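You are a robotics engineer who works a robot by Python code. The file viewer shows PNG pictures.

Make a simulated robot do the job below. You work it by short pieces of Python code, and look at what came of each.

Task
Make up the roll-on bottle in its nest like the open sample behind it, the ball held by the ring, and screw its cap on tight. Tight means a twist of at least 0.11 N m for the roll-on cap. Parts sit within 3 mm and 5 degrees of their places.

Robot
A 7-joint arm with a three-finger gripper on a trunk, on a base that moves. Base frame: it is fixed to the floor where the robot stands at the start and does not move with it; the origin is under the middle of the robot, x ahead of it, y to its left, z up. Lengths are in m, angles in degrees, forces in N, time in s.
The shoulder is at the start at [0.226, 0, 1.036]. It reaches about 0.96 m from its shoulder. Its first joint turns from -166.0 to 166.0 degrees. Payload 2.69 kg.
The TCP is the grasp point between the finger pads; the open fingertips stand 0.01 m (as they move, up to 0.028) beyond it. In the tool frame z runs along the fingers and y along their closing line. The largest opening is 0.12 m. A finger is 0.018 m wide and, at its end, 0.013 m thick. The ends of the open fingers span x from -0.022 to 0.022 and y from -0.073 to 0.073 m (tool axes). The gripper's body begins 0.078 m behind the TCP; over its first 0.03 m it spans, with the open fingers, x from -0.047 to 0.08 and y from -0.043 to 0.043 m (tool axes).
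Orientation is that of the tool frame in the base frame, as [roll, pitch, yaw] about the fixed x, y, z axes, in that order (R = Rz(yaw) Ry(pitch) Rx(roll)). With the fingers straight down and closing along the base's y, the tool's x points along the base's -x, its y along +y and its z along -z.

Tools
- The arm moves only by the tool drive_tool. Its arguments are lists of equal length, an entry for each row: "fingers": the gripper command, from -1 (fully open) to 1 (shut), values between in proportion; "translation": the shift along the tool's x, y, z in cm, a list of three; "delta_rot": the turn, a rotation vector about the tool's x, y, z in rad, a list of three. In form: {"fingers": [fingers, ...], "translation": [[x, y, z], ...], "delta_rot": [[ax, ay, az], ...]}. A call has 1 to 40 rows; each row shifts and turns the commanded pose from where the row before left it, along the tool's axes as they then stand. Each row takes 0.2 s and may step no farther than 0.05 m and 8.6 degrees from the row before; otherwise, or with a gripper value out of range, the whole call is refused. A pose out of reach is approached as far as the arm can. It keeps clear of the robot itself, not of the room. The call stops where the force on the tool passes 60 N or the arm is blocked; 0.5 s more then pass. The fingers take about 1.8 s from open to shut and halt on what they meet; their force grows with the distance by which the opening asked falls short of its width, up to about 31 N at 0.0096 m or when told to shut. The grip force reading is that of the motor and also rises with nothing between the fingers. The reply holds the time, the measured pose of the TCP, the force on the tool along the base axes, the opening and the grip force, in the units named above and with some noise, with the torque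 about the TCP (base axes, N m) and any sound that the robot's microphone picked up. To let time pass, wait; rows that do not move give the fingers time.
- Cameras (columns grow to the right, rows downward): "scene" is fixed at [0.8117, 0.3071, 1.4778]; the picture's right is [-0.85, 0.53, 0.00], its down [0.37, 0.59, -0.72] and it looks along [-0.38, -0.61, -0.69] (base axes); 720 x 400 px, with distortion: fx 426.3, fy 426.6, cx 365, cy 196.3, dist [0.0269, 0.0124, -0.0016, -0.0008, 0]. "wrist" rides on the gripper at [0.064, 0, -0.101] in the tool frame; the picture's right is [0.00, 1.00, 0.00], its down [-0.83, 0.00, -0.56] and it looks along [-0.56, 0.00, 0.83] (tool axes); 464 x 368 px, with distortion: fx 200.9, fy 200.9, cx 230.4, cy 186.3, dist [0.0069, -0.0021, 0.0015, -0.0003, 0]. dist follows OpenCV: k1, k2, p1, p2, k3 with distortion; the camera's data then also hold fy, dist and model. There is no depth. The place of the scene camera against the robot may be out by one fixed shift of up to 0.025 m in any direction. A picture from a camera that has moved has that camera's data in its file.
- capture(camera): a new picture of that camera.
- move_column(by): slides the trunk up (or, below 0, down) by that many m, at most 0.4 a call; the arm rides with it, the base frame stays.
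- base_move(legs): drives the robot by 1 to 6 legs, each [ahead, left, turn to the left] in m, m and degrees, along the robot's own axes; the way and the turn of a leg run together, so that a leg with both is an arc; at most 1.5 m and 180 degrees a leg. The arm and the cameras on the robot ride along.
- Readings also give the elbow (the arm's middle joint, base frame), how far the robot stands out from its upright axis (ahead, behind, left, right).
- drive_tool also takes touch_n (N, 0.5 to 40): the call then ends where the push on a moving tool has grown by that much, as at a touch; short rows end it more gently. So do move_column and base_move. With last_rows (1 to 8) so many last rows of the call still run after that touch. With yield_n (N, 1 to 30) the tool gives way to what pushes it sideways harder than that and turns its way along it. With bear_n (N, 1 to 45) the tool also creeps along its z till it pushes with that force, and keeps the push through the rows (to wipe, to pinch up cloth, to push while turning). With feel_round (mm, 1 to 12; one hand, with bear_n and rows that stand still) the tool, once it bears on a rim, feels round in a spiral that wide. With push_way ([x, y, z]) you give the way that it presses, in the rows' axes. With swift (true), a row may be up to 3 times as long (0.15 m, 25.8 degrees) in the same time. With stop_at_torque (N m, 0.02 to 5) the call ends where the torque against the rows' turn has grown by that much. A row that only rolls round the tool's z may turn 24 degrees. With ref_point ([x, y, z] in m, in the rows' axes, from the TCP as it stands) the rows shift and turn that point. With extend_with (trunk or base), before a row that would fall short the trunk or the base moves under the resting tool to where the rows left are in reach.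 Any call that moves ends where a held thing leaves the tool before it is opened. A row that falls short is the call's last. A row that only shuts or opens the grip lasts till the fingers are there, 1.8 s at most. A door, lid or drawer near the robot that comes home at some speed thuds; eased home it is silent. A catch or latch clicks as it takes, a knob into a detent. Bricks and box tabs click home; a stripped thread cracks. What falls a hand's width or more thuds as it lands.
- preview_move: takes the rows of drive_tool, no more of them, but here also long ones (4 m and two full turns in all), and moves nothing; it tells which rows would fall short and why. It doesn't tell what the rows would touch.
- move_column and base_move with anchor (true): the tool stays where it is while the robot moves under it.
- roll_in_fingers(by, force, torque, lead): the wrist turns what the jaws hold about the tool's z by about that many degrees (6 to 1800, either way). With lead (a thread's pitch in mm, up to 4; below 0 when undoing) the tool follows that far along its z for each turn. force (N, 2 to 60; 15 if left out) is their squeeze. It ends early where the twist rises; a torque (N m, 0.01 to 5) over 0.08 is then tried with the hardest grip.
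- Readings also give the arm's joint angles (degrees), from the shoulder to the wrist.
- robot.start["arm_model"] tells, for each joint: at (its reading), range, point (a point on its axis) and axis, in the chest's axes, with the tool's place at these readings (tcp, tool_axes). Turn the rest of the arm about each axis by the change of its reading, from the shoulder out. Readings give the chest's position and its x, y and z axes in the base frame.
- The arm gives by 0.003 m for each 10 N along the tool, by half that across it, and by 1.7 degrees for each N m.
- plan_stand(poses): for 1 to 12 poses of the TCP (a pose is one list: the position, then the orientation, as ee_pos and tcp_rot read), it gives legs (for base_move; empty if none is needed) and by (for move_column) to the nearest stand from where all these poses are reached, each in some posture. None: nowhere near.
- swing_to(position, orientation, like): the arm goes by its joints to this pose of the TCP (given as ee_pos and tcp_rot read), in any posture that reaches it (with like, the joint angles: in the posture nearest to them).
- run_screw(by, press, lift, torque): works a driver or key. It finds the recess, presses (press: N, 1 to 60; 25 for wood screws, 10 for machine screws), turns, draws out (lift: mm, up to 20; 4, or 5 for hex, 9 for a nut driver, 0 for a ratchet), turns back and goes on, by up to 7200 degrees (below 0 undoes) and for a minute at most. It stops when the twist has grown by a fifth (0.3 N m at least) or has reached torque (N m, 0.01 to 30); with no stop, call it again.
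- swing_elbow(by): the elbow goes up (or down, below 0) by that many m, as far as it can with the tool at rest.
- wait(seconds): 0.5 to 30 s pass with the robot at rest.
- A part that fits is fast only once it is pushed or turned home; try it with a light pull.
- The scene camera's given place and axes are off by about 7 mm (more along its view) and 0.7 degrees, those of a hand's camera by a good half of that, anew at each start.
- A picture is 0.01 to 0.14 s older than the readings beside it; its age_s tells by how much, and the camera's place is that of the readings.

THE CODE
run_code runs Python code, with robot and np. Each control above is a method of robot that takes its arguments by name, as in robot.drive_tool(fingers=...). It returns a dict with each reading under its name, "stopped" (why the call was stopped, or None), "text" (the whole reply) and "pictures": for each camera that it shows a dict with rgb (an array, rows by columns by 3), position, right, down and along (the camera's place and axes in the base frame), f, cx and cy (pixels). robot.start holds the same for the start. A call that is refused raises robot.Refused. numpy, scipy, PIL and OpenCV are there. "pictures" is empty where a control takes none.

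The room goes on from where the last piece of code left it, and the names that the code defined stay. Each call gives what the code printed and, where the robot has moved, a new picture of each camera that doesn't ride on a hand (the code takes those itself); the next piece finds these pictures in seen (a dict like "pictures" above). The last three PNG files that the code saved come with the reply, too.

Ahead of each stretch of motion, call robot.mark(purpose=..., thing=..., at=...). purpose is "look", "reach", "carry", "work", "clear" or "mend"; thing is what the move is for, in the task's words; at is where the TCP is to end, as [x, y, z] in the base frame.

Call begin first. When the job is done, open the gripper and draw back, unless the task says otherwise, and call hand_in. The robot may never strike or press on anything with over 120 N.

Request:
begin()

```text
The code runs in /workdir/runs/start0.
time_s: 0.0
ee_pos: [0.3688, -0.4061, 1.0735]
tcp_rot: [180.0, 0.0, 179.9]
wrist_force: [0.1, 0.0, -0.3]
torque: [-0.02, 0.0, -0.03]
opening: 0.1199
grip_force: 0.0
joint angles: [12.0, 116.0, 68.3, 101.6, 59.2, 103.7, 57.5]
elbow: [0.5286, -0.0953, 1.2066]
trunk travel left (down, up): [-0.613, 0.0]
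robot x, y, heading: [-0.0026, -0.0012, 0.1]
stands out: [0.606, 0.306, 0.306, 0.487]
chest position: [0.125, -0.001, 1.0367]
chest axes: [[1.0, 0.0, 0.0], [0.0, 1.0, 0.0], [0.0, 0.0, 1.0]]
at 0 s; pictures: scene
```

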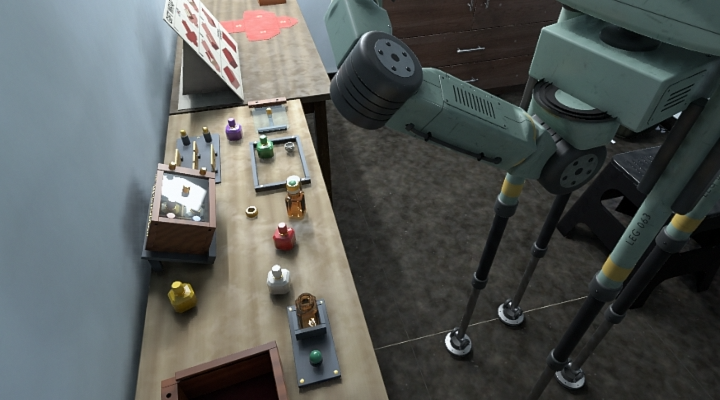

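```python
import cv2, numpy as np
from PIL import Image
print({k:(v if k!='pictures' else None) for k,v in robot.start.items()})
s=robot.capture(camera='scene'); w=robot.capture(camera='wrist')
ps=s['pictures']['scene']; pw=w['pictures']['wrist']
print({k:v for k,v in ps.items() if k!='rgb'}); print({k:v for k,v in pw.items() if k!='rgb'})
def save(p,name,box=None,sc=2):
    im=Image.fromarray(p['rgb'] if isinstance(p,dict) else p)
    if box: im=im.crop(box)
    im=im.resize((int(im.width*sc),int(im.height*sc)),Image.BICUBIC); im.save(name)
save(ps,'a.png',(130,80,350,250),5); save(ps,'b.png',(130,230,370,400),5); save(pw,'w.png')
```

```text
{'stopped': None, 'text': 'time_s: 0.0\nee_pos: [0.3688, -0.4061, 1.0735]\ntcp_rot: [180.0, 0.0, 179.9]\nwrist_force: [0.1, 0.0, -0.3]\ntorque: [-0.02, 0.0, -0.03]\nopening: 0.1199\ngrip_force: 0.0\njoint angles: [12.0, 116.0, 68.3, 101.6, 59.2, 103.7, 57.5]\nelbow: [0.5286, -0.0953, 1.2066]\ntrunk travel left (down, up): [-0.613, 0.0]\nrobot x, y, heading: [-0.0026, -0.0012, 0.1]\nstands out: [0.606, 0.306, 0.306, 0.487]\nchest position: [0.125, -0.001, 1.0367]\nchest axes: [[1.0, 0.0, 0.0], [0.0, 1.0, 0.0], [0.0, 0.0, 1.0]]', 'time_s': 0.0, 'ee_pos': [0.3688, -0.4061, 1.0735], 'tcp_rot': [180.0, 0.0, 179.9], 'wrist_force': [0.1, 0.0, -0.3], 'torque': [-0.02, 0.0, -0.03], 'opening': 0.1199, 'grip_force': 0.0, 'joint angles': [12.0, 116.0, 68.3, 101.6, 59.2, 103.7, 57.5], 'elbow': [0.5286, -0.0953, 1.2066], 'trunk travel left (down, up)': [-0.613, 0.0], 'robot x, y, heading': [-0.0026, -0.0012, 0.1], 'stands out': [0.606, 0.306, 0.306, 0.487], 'chest position': [0.125, -0.001, 1.0367], 'chest axes': [[1.0, 0.0, 0.0], [0.0, 1.0, 0.0], [0.0, 0.0, 1.0]], 'pictures': None, 'arm_model': {'at': [12.01, 116.03, 68.29, 101.6, 59.24, 103.73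, 57.51], 'range': [[-164.0, 164.0], [-66.0, 124.0], [-147.0, 147.0], [2.0, 147.0], [-164.0, 164.0], [-115.0, 115.0], [-172.0, 172.0]], 'point': [[0.1, 0.0, 0.1], [0.1, 0.0, 0.0], [0.1949, -0.0202, 0.0474], [0.404, -0.0982, 0.1697], [0.3717, -0.2053, 0.2146], [0.244, -0.4059, 0.2727], [0.244, -0.4059, 0.2027]], 'axis': [[0.0, 0.0, -1.0], [-0.2081, -0.9781, 0.0], [0.8789, -0.187, 0.4389], [0.3218, -0.4467, -0.8348], [-0.5217, -0.8194, 0.2374], [0.8435, -0.5371, -0.0001], [-0.0001, 0.0, -1.0]], 'slides': [False, False, False, False, False, False, False], 'tcp': [0.244, -0.4059, 0.0373], 'tool_axes': [[-1.0, 0.0, 0.0001], [0.0, 1.0, 0.0], [-0.0001, 0.0, -1.0]]}}
{'position': array([0.8117, 0.3071, 1.4778]), 'right': array([-0.8495,  0.5277,  0.    ]), 'down': array([ 0.3653,  0.588 , -0.7217]), 'along': array([-0.3808, -0.613 , -0.6923]), 'f': 426.3, 'cx': 365.0, 'cy': 196.3, 'fy': 426.6, 'dist': array([ 0.0269,  0.0124, -0.0016, -0.0008,  0.    ]), 'model': 'radial', 'age_s': 0.05}
{'position': array([ 0.3049, -0.4043,  1.1749]), 'right': array([-4.5e-03,  1.0e+00,  4.0e-04]), 'down': array([0.8315, 0.0035, 0.5556]), 'along': array([ 0.5556,  0.0029, -0.8315]), 'f': 200.9, 'cx': 230.4, 'cy': 186.3, 'fy': 200.9, 'dist': array([ 0.0069, -0.0021,  0.0015, -0.0003,  0.    ]), 'model': 'radial', 'age_s': 0.044}
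at 0 s; pictures: a.png, b.png, w.png
```

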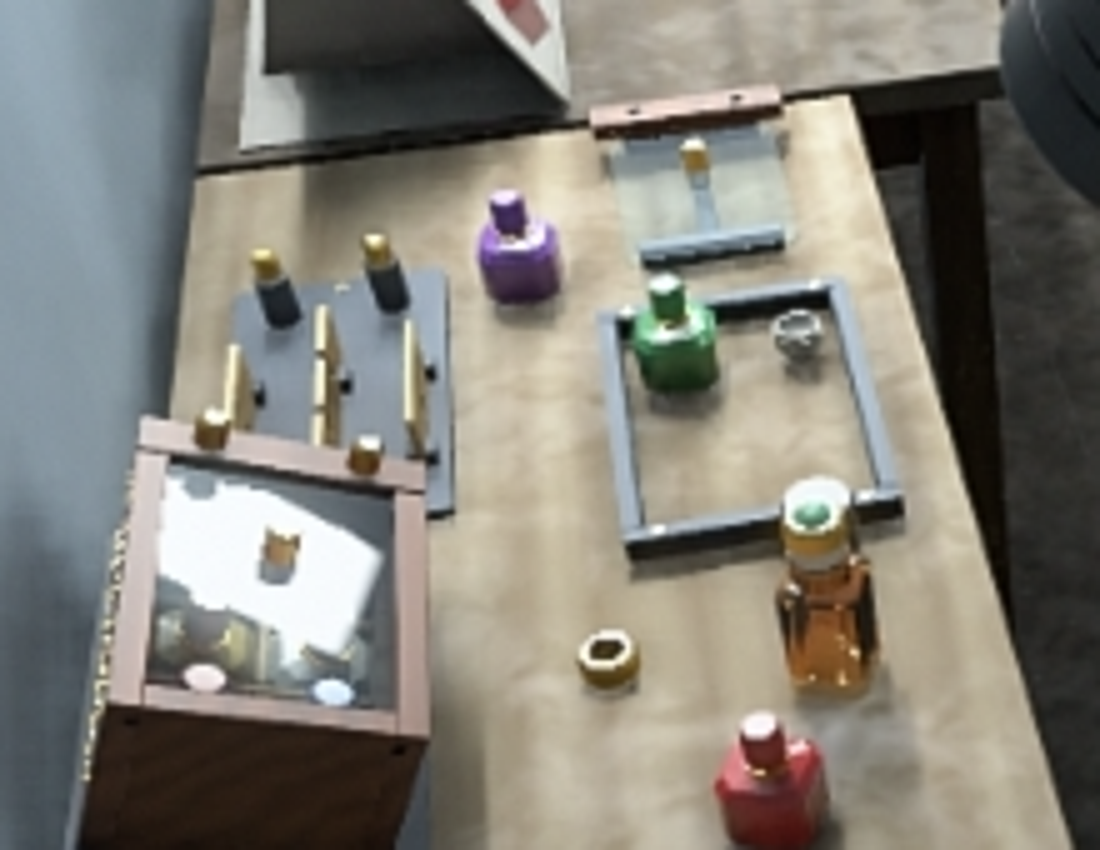

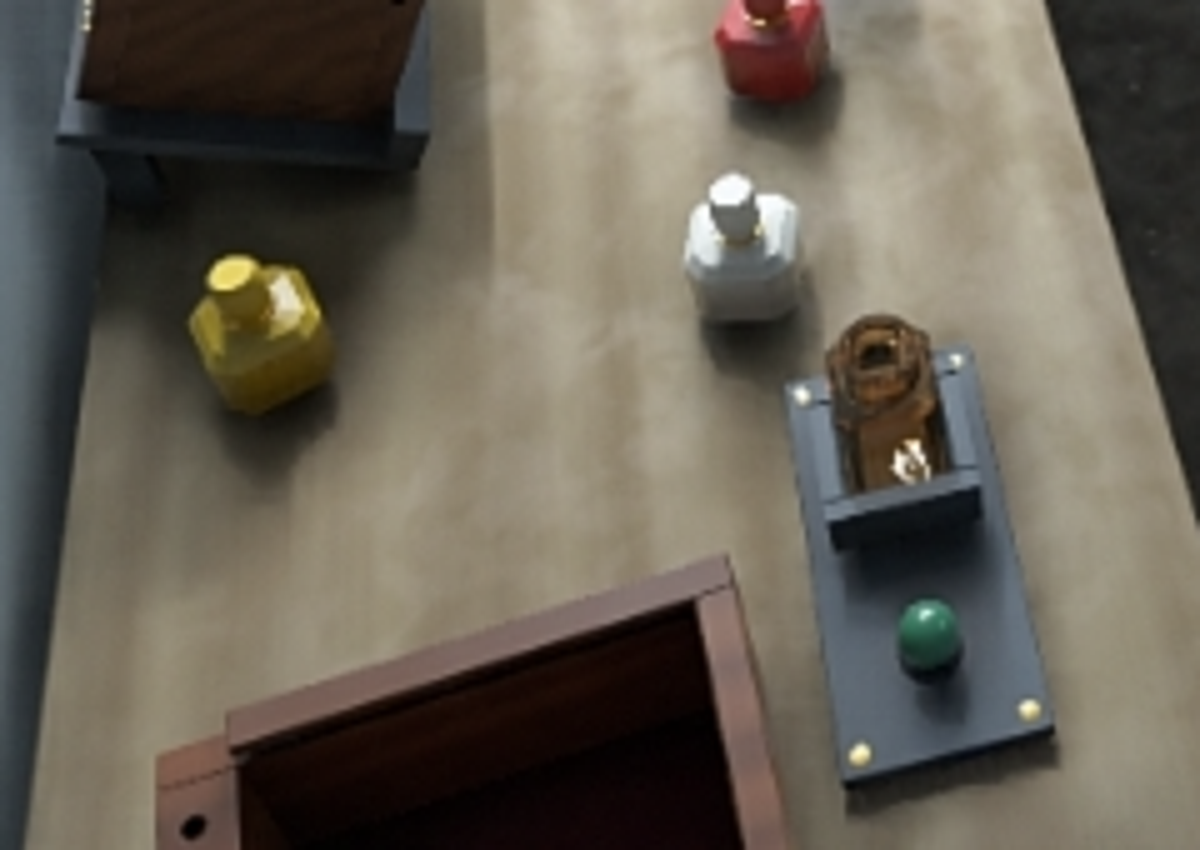

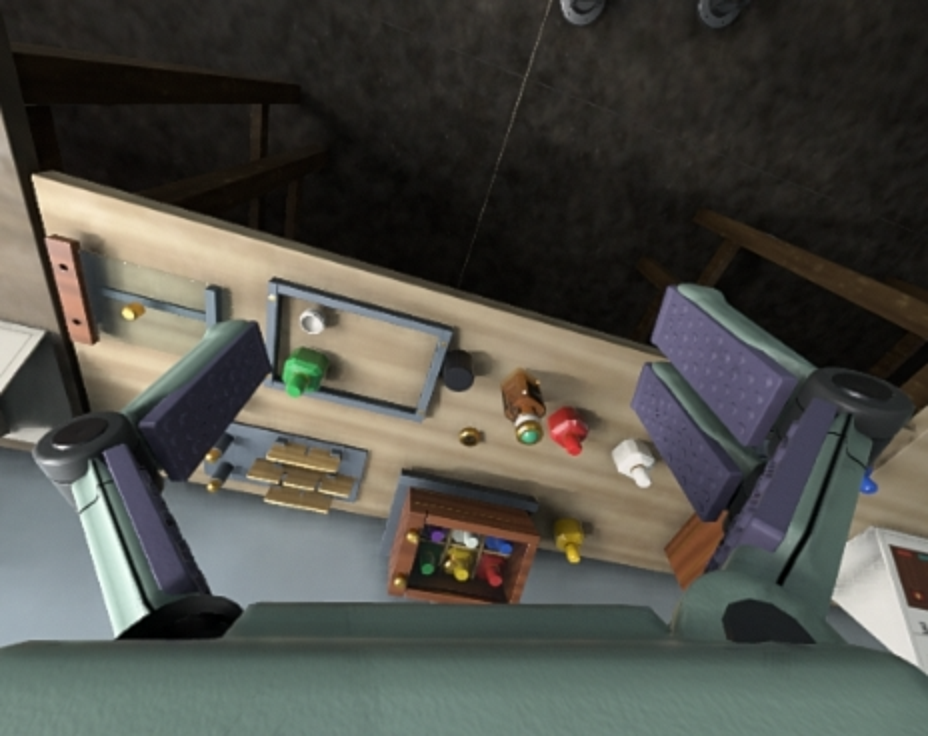

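```python
def avg(cam,n=8):
    L=[robot.capture(camera=cam)['pictures'][cam] for i in range(n)]
    p=dict(L[-1]); p['rgb']=np.clip(np.mean([l['rgb'].astype(float) for l in L],0)+.5,0,255).astype(np.uint8)
    for k in ['position','right','down','along']: p[k]=np.mean([l[k] for l in L],0)
    return p
S0=avg('scene'); W0=avg('wrist')
def save(p,name,box=None,sc=2,grid=0,gamma=1):
    a=p['rgb'] if isinstance(p,dict) else p
    a=(255*(a/255.)**gamma).astype(np.uint8)
    im=Image.fromarray(a)
    if box: im=im.crop(box)
    im=im.resize((int(im.width*sc),int(im.height*sc)),Image.LANCZOS)
    im.save(name)
save(S0,'a.png',(235,130,325,230),11); save(S0,'b.png',(275,280,355,395),9); save(W0,'w.png',(130,130,310,240),7)
```

```text
at 0 s; pictures: a.png, b.png, w.png
```

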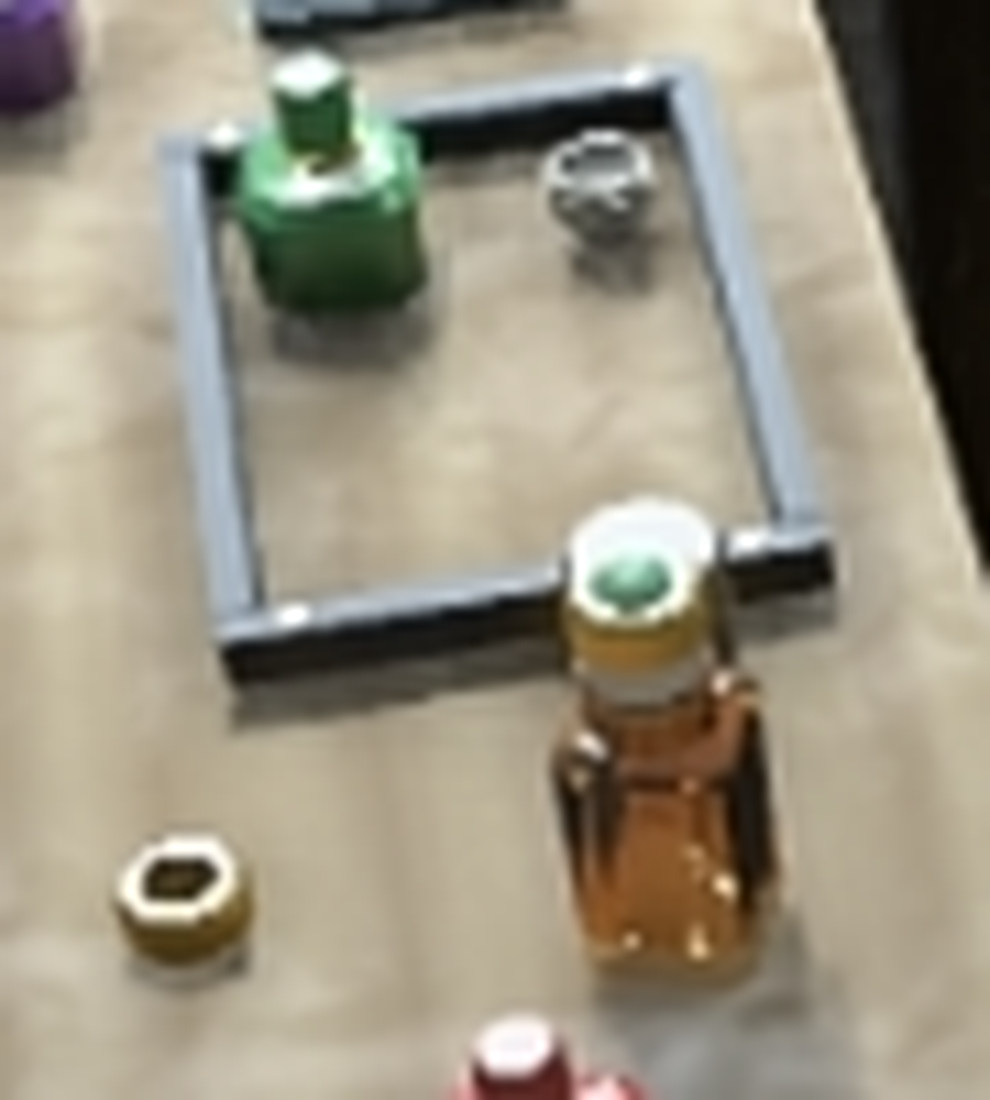

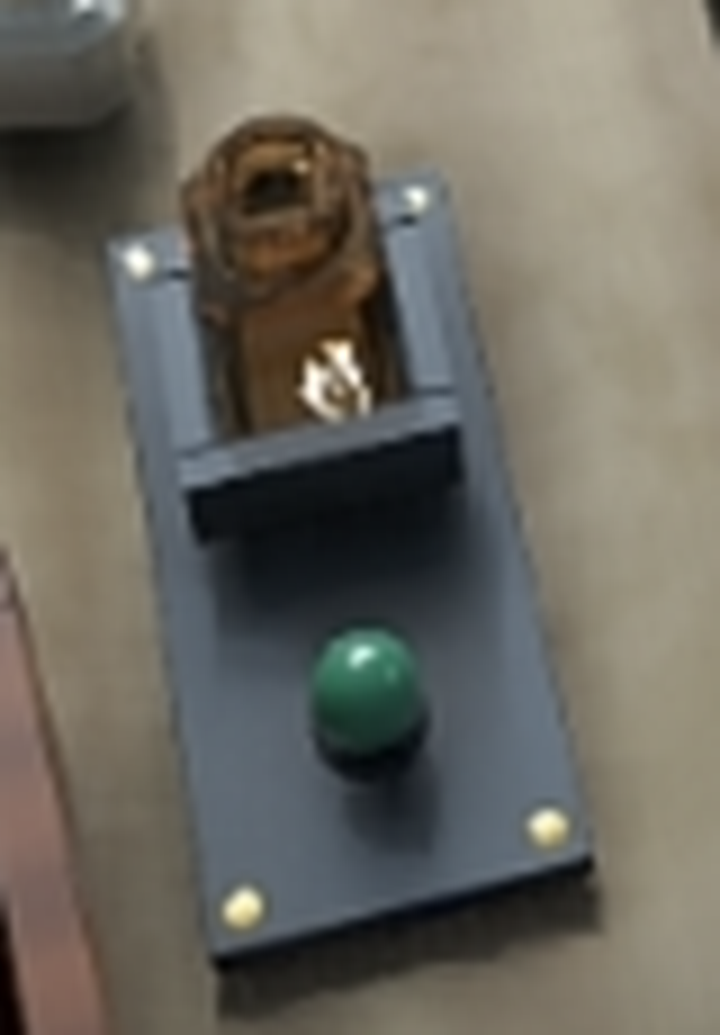

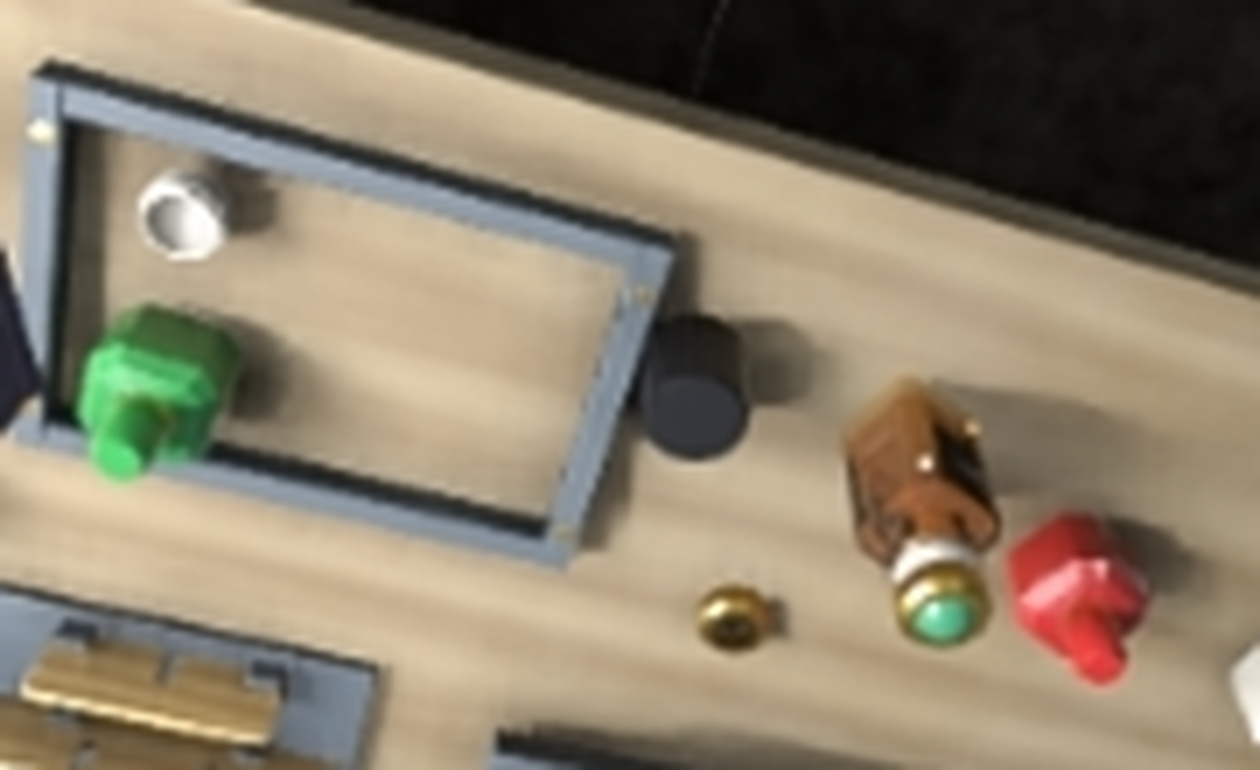

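```python
from scipy.spatial.transform import Rotation as Rot
from scipy.optimize import least_squares
np.set_printoptions(precision=4,suppress=True,linewidth=150)
def KD(p): return np.array([[p['f'],0,p['cx']],[0,p.get('fy',p['f']),p['cy']],[0,0,1.]]),np.array(p['dist'],float)
def RC(p): return np.array([p['right'],p['down'],p['along']]).T
def ray(p,uv):
    K,D=KD(p); n=cv2.undistortPoints(np.array([[uv]],float),K,D)[0,0]
    d=RC(p)@np.array([n[0],n[1],1]); return np.array(p['position']),d/np.linalg.norm(d)
def proj(p,X):
    K,D=KD(p); Xc=(np.atleast_2d(X)-p['position'])@RC(p)
    return cv2.projectPoints(Xc.astype(float),np.zeros(3),np.zeros(3),K,D)[0][:,0]
def onz(p,uv,z):
    o,d=ray(p,uv); return o+d*(z-o[2])/d[2]
def tri(*obs):
    A=np.zeros((3,3));b=np.zeros(3);R=[ray(p,uv) for p,uv in obs]
    for o,d in R: M=np.eye(3)-np.outer(d,d);A+=M;b+=M@o
    X=np.linalg.solve(A,b); return X,[round(1000*np.linalg.norm(np.cross(X-o,d)),1) for o,d in R]
def px(box,sc,U): return (box[0]+U[0]/sc-.5,box[1]+U[1]/sc-.5)
pairs={'housing':((600,165),(180,222)),'ring':((182,878),(733,626)),'green':((311,75),(120,457)),'sample':((632,585),(942,617)),'red':((517,1045),(1100,665)),'s1':((637,76),(41,129)),'s2':((745,541),(641,293)),'s3':((292,613),(565,534)),'cap':((645,548),(695,417))}
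for k,(a,b) in pairs.items(): print(k,tri((S0,px((235,130),11,a)),(W0,px((130,130),7,b))))
print('white',tri((S0,px((130,230),5,(732,190))),(W0,px((0,0),2,(644,481)))))
print('corner',tri((S0,px((130,80),5,(850,97))),(W0,px((0,0),2,(33,177)))))
```

```text
housing (array([ 0.5005, -0.5653,  0.7944]), [np.float64(5.0), np.float64(5.0)])
ring (array([ 0.6709, -0.3961,  0.7886]), [np.float64(5.7), np.float64(5.7)])
green (array([ 0.5606, -0.5839,  0.8317]), [np.float64(4.5), np.float64(4.5)])
sample (array([ 0.5865, -0.3381,  0.8744]), [np.float64(5.2), np.float64(5.2)])
red (array([ 0.6433, -0.2747,  0.836 ]), [np.float64(5.6), np.float64(5.6)])
s1 (array([ 0.474 , -0.6035,  0.7868]), [np.float64(5.1), np.float64(5.1)])
s2 (array([ 0.5277, -0.4276,  0.7908]), [np.float64(6.1), np.float64(6.1)])
s3 (array([ 0.6229, -0.4556,  0.7929]), [np.float64(5.2), np.float64(5.2)])
cap (array([ 0.5574, -0.4101,  0.8158]), [np.float64(5.6), np.float64(5.6)])
white (array([ 0.6953, -0.1807,  0.8365]), [np.float64(6.1), np.float64(6.1)])
corner (array([ 0.3633, -0.7986,  0.7688]), [np.float64(3.3), np.float64(3.3)])
at 0 s; pictures: none, as the robot has not moved
```

```python
for z in (0.85,0.86): print('mouth',onz(S0,px((275,280),9,(275,180)),z))
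for z in (0.79,0.80): print('ball',onz(S0,px((275,280),9,(367,690)),z))
for U in [(138,259),(415,196),(243,906),(547,826)]: print('screw',onz(S0,px((275,280),9,U),0.783))
print('box',onz(S0,px((130,230),5,(728,555)),0.85),onz(S0,px((130,230),5,(790,845)),0.85))
L=[robot.capture(camera='wrist') for i in range(10)]
print(L[0]['text'])
print(np.array([l['pictures']['wrist']['position'] for l in L]))
print(np.array([l['pictures']['wrist']['right'] for l in L]))
print([l.get('ee_pos') for l in L],[l.get('tcp_rot') for l in L])
```

```text
mouth [ 0.6862 -0.0876  0.85  ]
mouth [ 0.6882 -0.0814  0.86  ]
ball [ 0.7076 -0.0179  0.79  ]
ball [ 0.7091 -0.0131  0.8   ]
screw [ 0.7047 -0.1278  0.783 ]
screw [ 0.6498 -0.1109  0.783 ]
screw [0.7436 0.0029 0.783 ]
screw [0.6903 0.0192 0.783 ]
box [ 0.7585 -0.0456  0.85  ] [0.7781 0.045  0.85  ]
taken
[[ 0.3049 -0.4043  1.1749]
 [ 0.3049 -0.4043  1.1749]
 [ 0.3049 -0.4043  1.1749]
 [ 0.3049 -0.4043  1.1749]
 [ 0.3049 -0.4043  1.1749]
 [ 0.3049 -0.4043  1.1749]
 [ 0.3049 -0.4043  1.1749]
 [ 0.3049 -0.4043  1.1749]
 [ 0.3049 -0.4043  1.1749]
 [ 0.3049 -0.4043  1.1749]]
[[-0.0045  1.      0.0004]
 [-0.0045  1.      0.0004]
 [-0.0045  1.      0.0004]
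 [-0.0045  1.      0.0004]
 [-0.0045  1.      0.0004]
 [-0.0045  1.      0.0004]
 [-0.0045  1.      0.0004]
 [-0.0045  1.      0.0004]
 [-0.0045  1.      0.0004]
 [-0.0045  1.      0.0004]]
[None, None, None, None, None, None, None, None, None, None] [None, None, None, None, None, None, None, None, None, None]
at 0 s; pictures: none, as the robot has not moved
```

```python
def Rm(rpy): return Rot.from_euler('xyz',rpy,degrees=True).as_matrix()
def Ry(yaw): return Rm([180,0,yaw])
st={'p':np.array(robot.start['ee_pos']),'R':Rm(robot.start['tcp_rot']),'g':-1.0,'r':robot.start}
def g_of(w): return float(np.clip(1-w/0.06,-1,1))
def upd(r,show=True):
    st['r']=r; st['p']=np.array(r['ee_pos']); st['R']=Rm(r['tcp_rot'])
    if show: print('\n'.join(l for l in r['text'].split('\n') if not l.startswith(('chest','stands','trunk','robot x','elbow'))))
    return r
def mkrows(P,RR,G,p0=None,R0=None):
    p=st['p'] if p0 is None else p0; R=st['R'] if R0 is None else R0
    T=[];D=[]
    for q,Q in zip(P,RR):
        T.append((100*R.T@(q-p)).tolist()); D.append(Rot.from_matrix(R.T@Q).as_rotvec().tolist()); p,R=q,Q
    return dict(fingers=[float(g) for g in G],translation=T,delta_rot=D)
def path(pts,R1=None,g=None,v=0.03,nmin=3,gwin=(0,1),rwin=(0,1),wmax=6):
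    # Bezier through control points, eased
    C=np.array([st['p']]+[np.array(q,float) for q in pts]); t=np.linspace(0,1,400)
    from math import comb
    k=len(C)-1; B=sum(comb(k,i)*((1-t)**(k-i)*t**i)[:,None]*C[i] for i in range(k+1))
    s=np.r_[0,np.cumsum(np.linalg.norm(np.diff(B,axis=0),axis=1))]+t*1e-9
    R0=st['R']; R1=R0 if R1 is None else R1; rv=Rot.from_matrix(R0.T@R1).as_rotvec()
    n=int(min(40,max(nmin,np.ceil(1.5*s[-1]/v),np.ceil(1.5*np.degrees(np.linalg.norm(rv))/wmax/(rwin[1]-rwin[0])))))
    u=np.arange(1,n+1)/n; e=u*u*(3-2*u)
    P=np.array([np.interp(e*s[-1],s,B[:,i]) for i in range(3)]).T
    f=lambda w,x:np.clip((x-w[0])/(w[1]-w[0]),0,1)
    RR=[R0@Rot.from_rotvec(rv*x).as_matrix() for x in f(rwin,e)]
    g=st['g'] if g is None else g
    G=st['g']+(g-st['g'])*f(gwin,e)
    return mkrows(P,RR,G)
def go(pts,R1=None,g=None,v=0.03,nmin=3,gwin=(0,1),rwin=(0,1),wmax=6,show=True,**kw):
    rows=path(pts,R1,g,v,nmin,gwin,rwin,wmax); r=robot.drive_tool(**rows,**kw); st['g']=rows['fingers'][-1]
    return upd(r,show)
def shot(n=8):
    p=avg('wrist',n); p['tp']=st['p'].copy(); p['tR']=st['R'].copy(); p['open']=st['r']['opening']; return p
W0['tp']=st['p'].copy(); W0['tR']=st['R'].copy(); W0['open']=0.1199
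tgt=[0.500,-0.565,0.90]
print(robot.preview_move(**path([[0.47,-0.53,1.02],tgt],Ry(163),g_of(0.044),v=0.04))['text'])
robot.mark(purpose='reach',thing='white ball housing',at=tgt)
go([[0.47,-0.53,1.02],tgt],Ry(163),g_of(0.044),v=0.04)
W1=shot(); save(W1,'w.png',None,2.5)
print(W1['tR'].T@(W1['position']-W1['tp']),W1['tR'].T@RC(W1))
```

```text
every row is in reach
time_s: 2.6
ee_pos: [0.5014, -0.5642, 0.8996]
tcp_rot: [-179.9, -0.1, 163.3]
wrist_force: [-0.7, 0.4, -0.5]
torque: [0.03, 0.01, 0.01]
opening: 0.0444
grip_force: 0.2
joint angles: [29.4, 99.6, 88.3, 68.1, 81.4, 95.1, 98.6]
joints allow a turn about the tool's z of: [70.0, -280.0]
[ 0.064   0.0003 -0.102 ] [[ 0.0048 -0.8331 -0.5529]
 [ 1.      0.0032  0.0039]
 [-0.0015 -0.553   0.8332]]
at 3 s; pictures: scene, w.png
```

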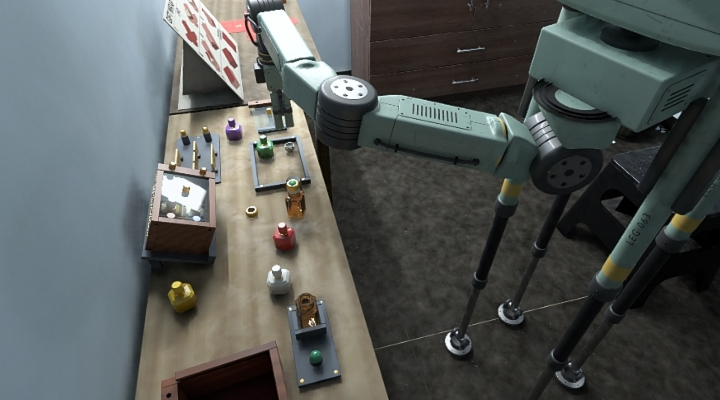

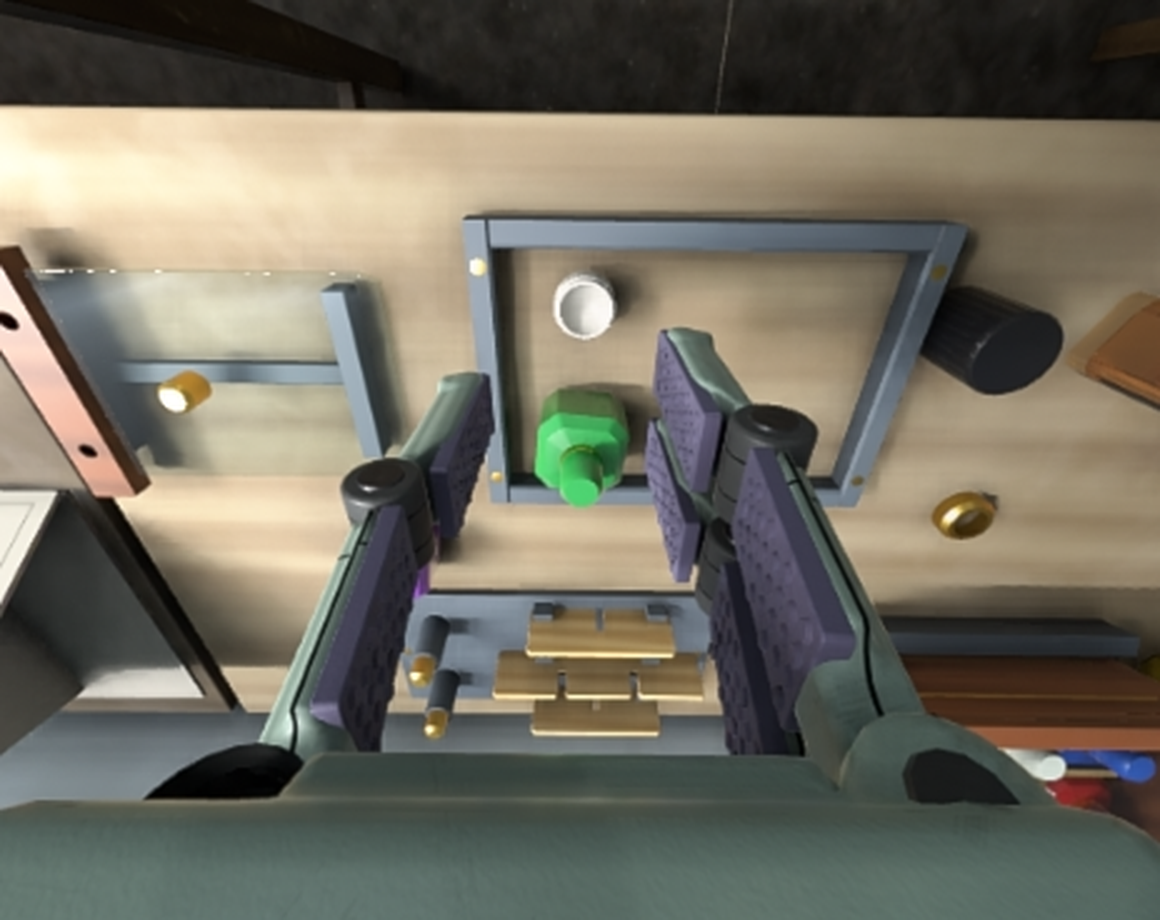

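```python
save(W1,'a.png',(165,90,305,240),8); save(W1,'b.png',(330,90,464,225),8); save(W1,'c.png',(214,102,254,142),24,gamma=2)
def blob(p,uv,r=4,mode='gold'):
    a=p['rgb'].astype(float); 
    f={'gold':a[...,0]+a[...,1]*.3-1.0*a[...,2],'bright':a.mean(2),'green':a[...,1]-a[...,0]}[mode]
    u,v=uv
    for it in range(3):
        y,x=np.mgrid[int(v)-r-1:int(v)+r+3,int(u)-r-1:int(u)+r+3]; m=(x-u)**2+(y-v)**2<=r*r
        q=f[y,x]; lo=np.percentile(q[m],15); hi=q[m].max(); w=np.clip((q-lo)/(hi-lo)-0.3,0,0.4)*m
        u,v=(w*x).sum()/w.sum(),(w*y).sum()/w.sum()
    return (u,v)
p1={'housing':(584,309),'ring':(966,517),'green':(579,487),'s1':(477,267),'s2':(939,271),'s3':(857,481),'cap':(1017,355)}
for k,u in p1.items(): print(k,tri((W1,px((0,0),2.5,u)),(W0,px((130,130),7,pairs[k][1]))))
```

```text
housing (array([ 0.4968, -0.5601,  0.7956]), [np.float64(1.2), np.float64(1.2)])
ring (array([ 0.6648, -0.3927,  0.7891]), [np.float64(0.4), np.float64(0.4)])
green (array([ 0.556 , -0.579 ,  0.8333]), [np.float64(0.7), np.float64(0.7)])
s1 (array([ 0.471 , -0.5982,  0.7862]), [np.float64(1.3), np.float64(1.3)])
s2 (array([ 0.5215, -0.4231,  0.7952]), [np.float64(1.5), np.float64(1.5)])
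s3 (array([ 0.6177, -0.452 ,  0.7947]), [np.float64(1.2), np.float64(1.2)])
cap (array([ 0.552 , -0.4064,  0.8191]), [np.float64(1.8), np.float64(1.8)])
at 3 s; pictures: a.png, b.png, c.png
```

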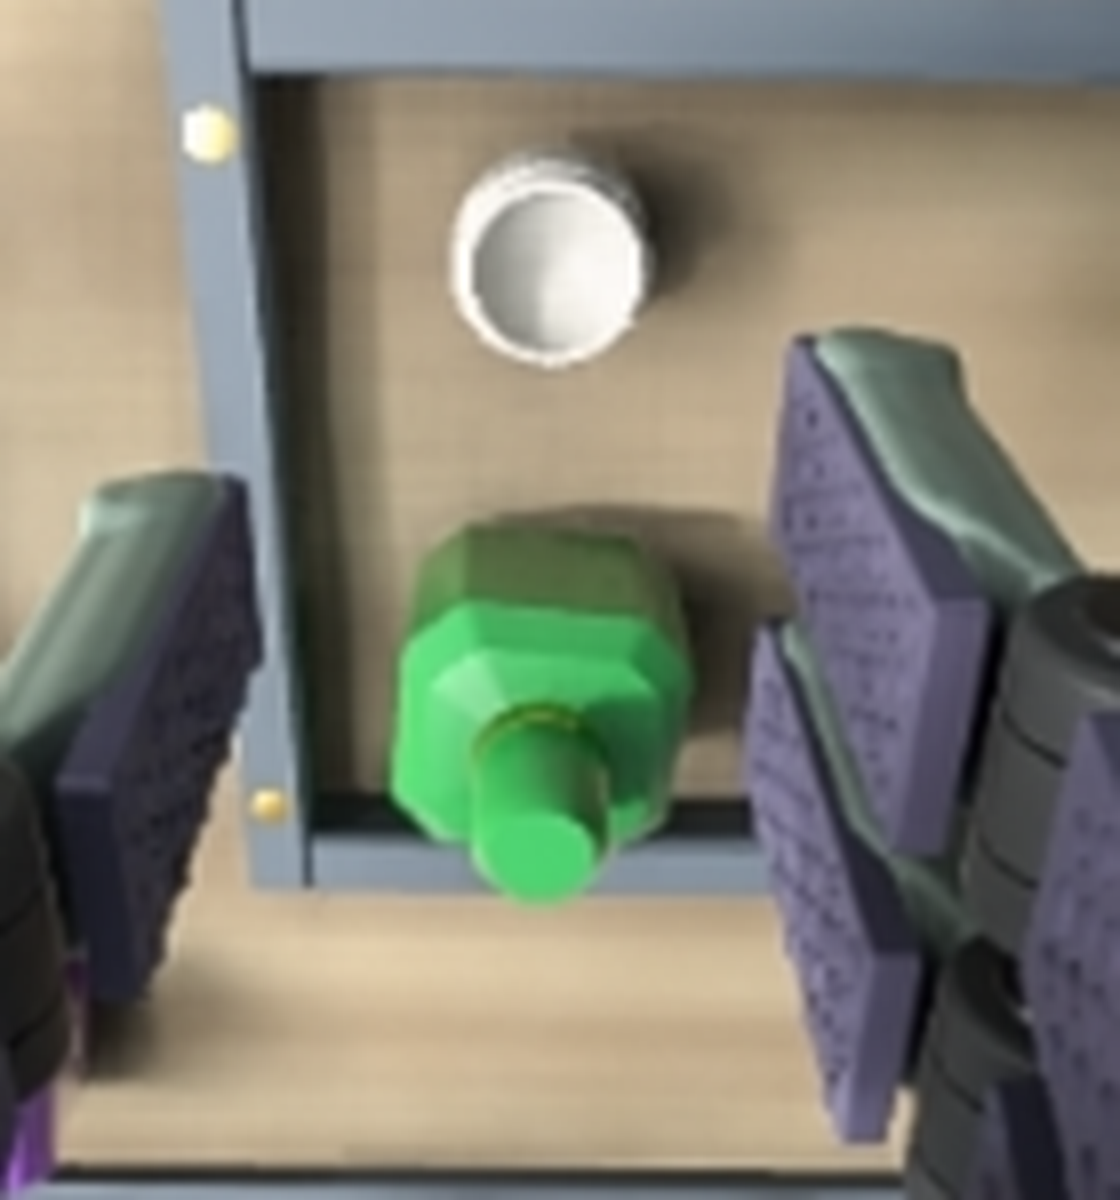

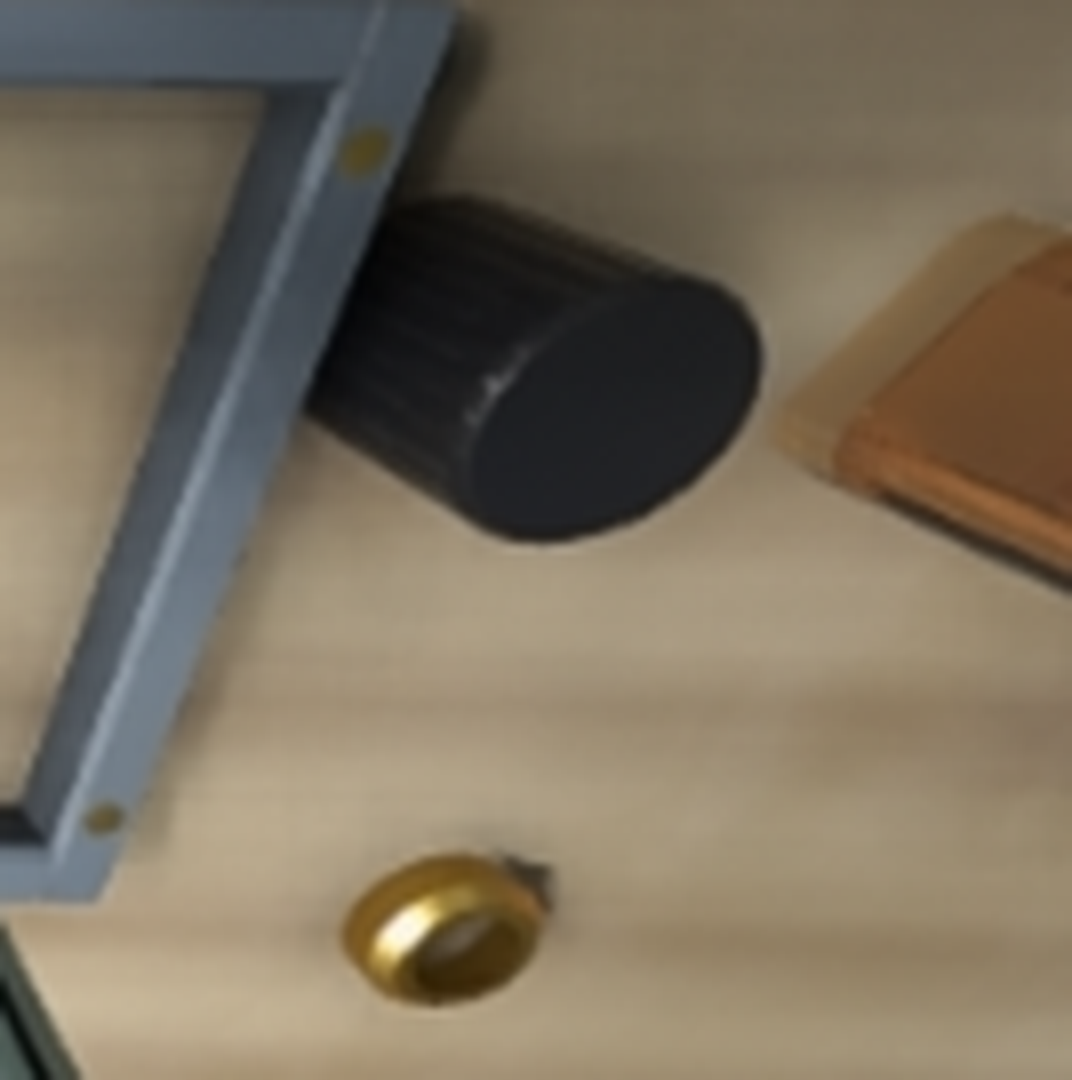

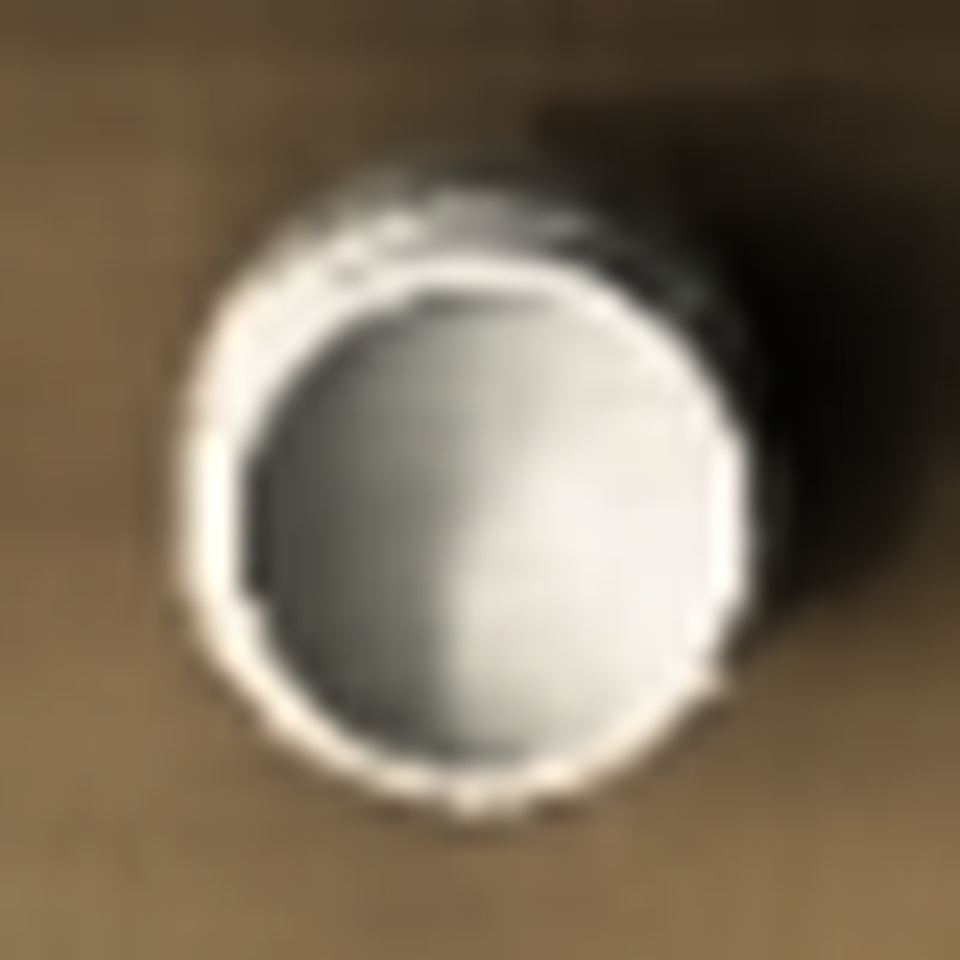

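```python
Rct=np.mean([W0['tR'].T@RC(W0),W1['tR'].T@RC(W1)],0); U_,_,V_=np.linalg.svd(Rct); Rct=U_@V_
def toolcam(c,R=None):
    R=Rct if R is None else R
    q=dict(W1); q['position']=np.array(c); q['right'],q['down'],q['along']=R.T; return q
obs=[(792,340),(772,510),(935,600),(888,860),(757,628),(745,745),(877,955),(840,1140),(245,480),(263,655),(108,790),(135,1000)]
obs=np.array([px((165,90),8,o) for o in obs])
def pads(h,zt,zb,wt,wb,xo,tl=0):
    L=[]
    for x,s in((xo,1),(-xo,1),(0,-1)): L+=[(x+wt,s*h,zt),(x-wt,s*h,zt),(x+wb,s*(h+tl),zb),(x-wb,s*(h+tl),zb)]
    return np.array(L)
f=lambda q:(proj(toolcam([q[0],q[1],-0.1017]),pads(0.0221,*q[2:]))-obs).ravel()
for x0 in ([0.064,0,0.025,-0.01,0.007,0.009,0.013],[0.064,0,0.025,-0.01,0.007,0.009,0.013,0]):
    r=least_squares(f,x0,x_scale=0.001); print(r.x,r.fun.round(1))
save(W1,'a.png',(250,122,300,240),10,gamma=.6); save(W1,'b.png',(160,140,210,225),12,gamma=.5); save(seen['scene'],'c.png',(245,70,315,165),11)
```

```text
[ 0.0593  0.001   0.0191 -0.0266  0.007   0.0082  0.0119] [ 0.8 -0.   1.1 -0.1 -1.4  0.6 -0.5 -0.5  1.7 -1.5  1.4  1.3 -1.1  0.  -0.3  0.7 -1.2  0.3 -1.5 -2.4  0.4 -0.1  1.6  1. ]
[ 0.0619  0.0011  0.0238 -0.0231  0.0074  0.0085  0.0124  0.0015] [-0.6  0.3 -0.2  0.4 -0.4  0.4  0.4 -0.8  0.4 -1.1  0.2  1.8 -0.3 -0.3  0.5  0.4  0.1  0.7 -0.3 -1.9 -0.5 -0.3  0.7  0.6]
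at 3 s; pictures: a.png, b.png, c.png
```

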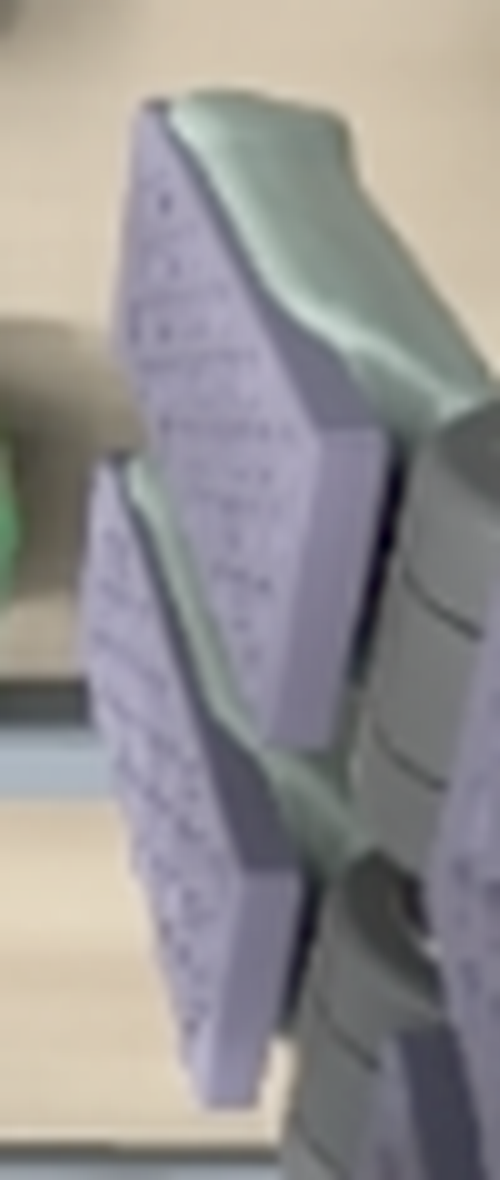

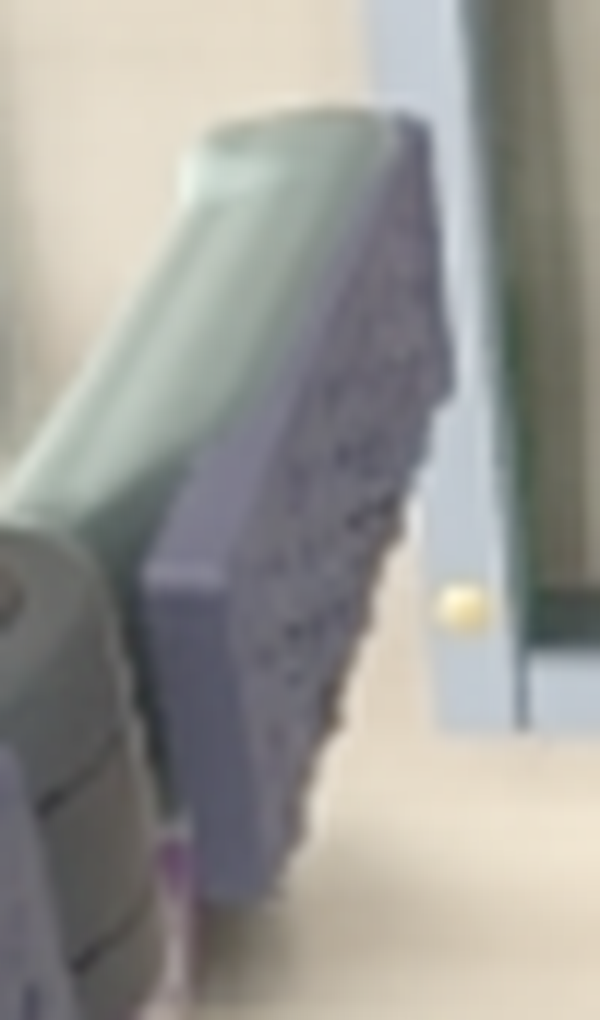

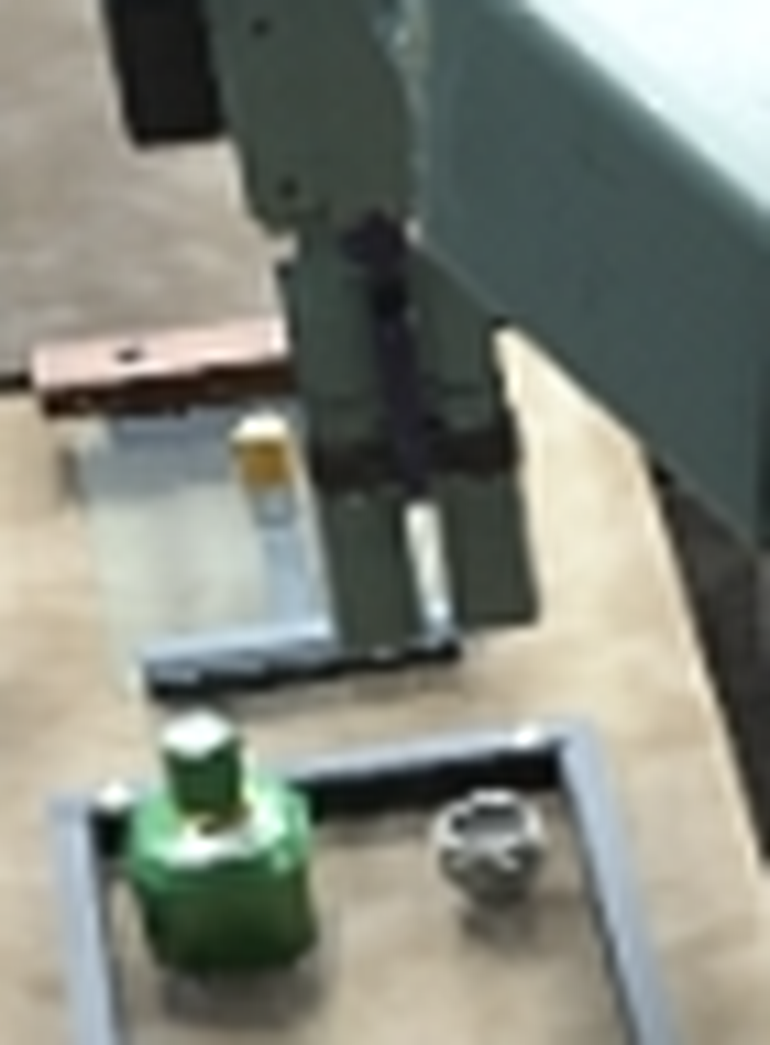

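```python
tgt=[0.4965,-0.5608,0.845]
robot.mark(purpose='reach',thing='white ball housing',at=tgt)
go([tgt],Ry(163),v=0.025)
W2=shot(); save(W2,'w.png',None,2.5); save(W2,'c.png',(205,110,255,160),20,gamma=2)
S2=avg('scene'); save(S2,'a.png',(265,110,315,165),18)
print(W2['tR'].T@(W2['position']-W2['tp']),W2['tR'].T@RC(W2),W2['position']-W1['position'])
```

```text
time_s: 3.8
ee_pos: [0.497, -0.5601, 0.8453]
tcp_rot: [-179.9, -0.1, 162.8]
wrist_force: [-0.4, 0.2, 0.3]
torque: [-0.02, -0.02, 0.0]
opening: 0.0444
grip_force: 0.0
joint angles: [28.1, 95.7, 91.0, 71.8, 84.1, 90.8, 97.3]
joints allow a turn about the tool's z of: [70.0, -270.0]
[ 0.0643  0.001  -0.1015] [[ 0.0065 -0.8321 -0.5545]
 [ 1.      0.0051  0.0041]
 [-0.0006 -0.5546  0.8321]] [-0.0043  0.0054 -0.0548]
at 4 s; pictures: scene, w.png, c.png, a.png
```

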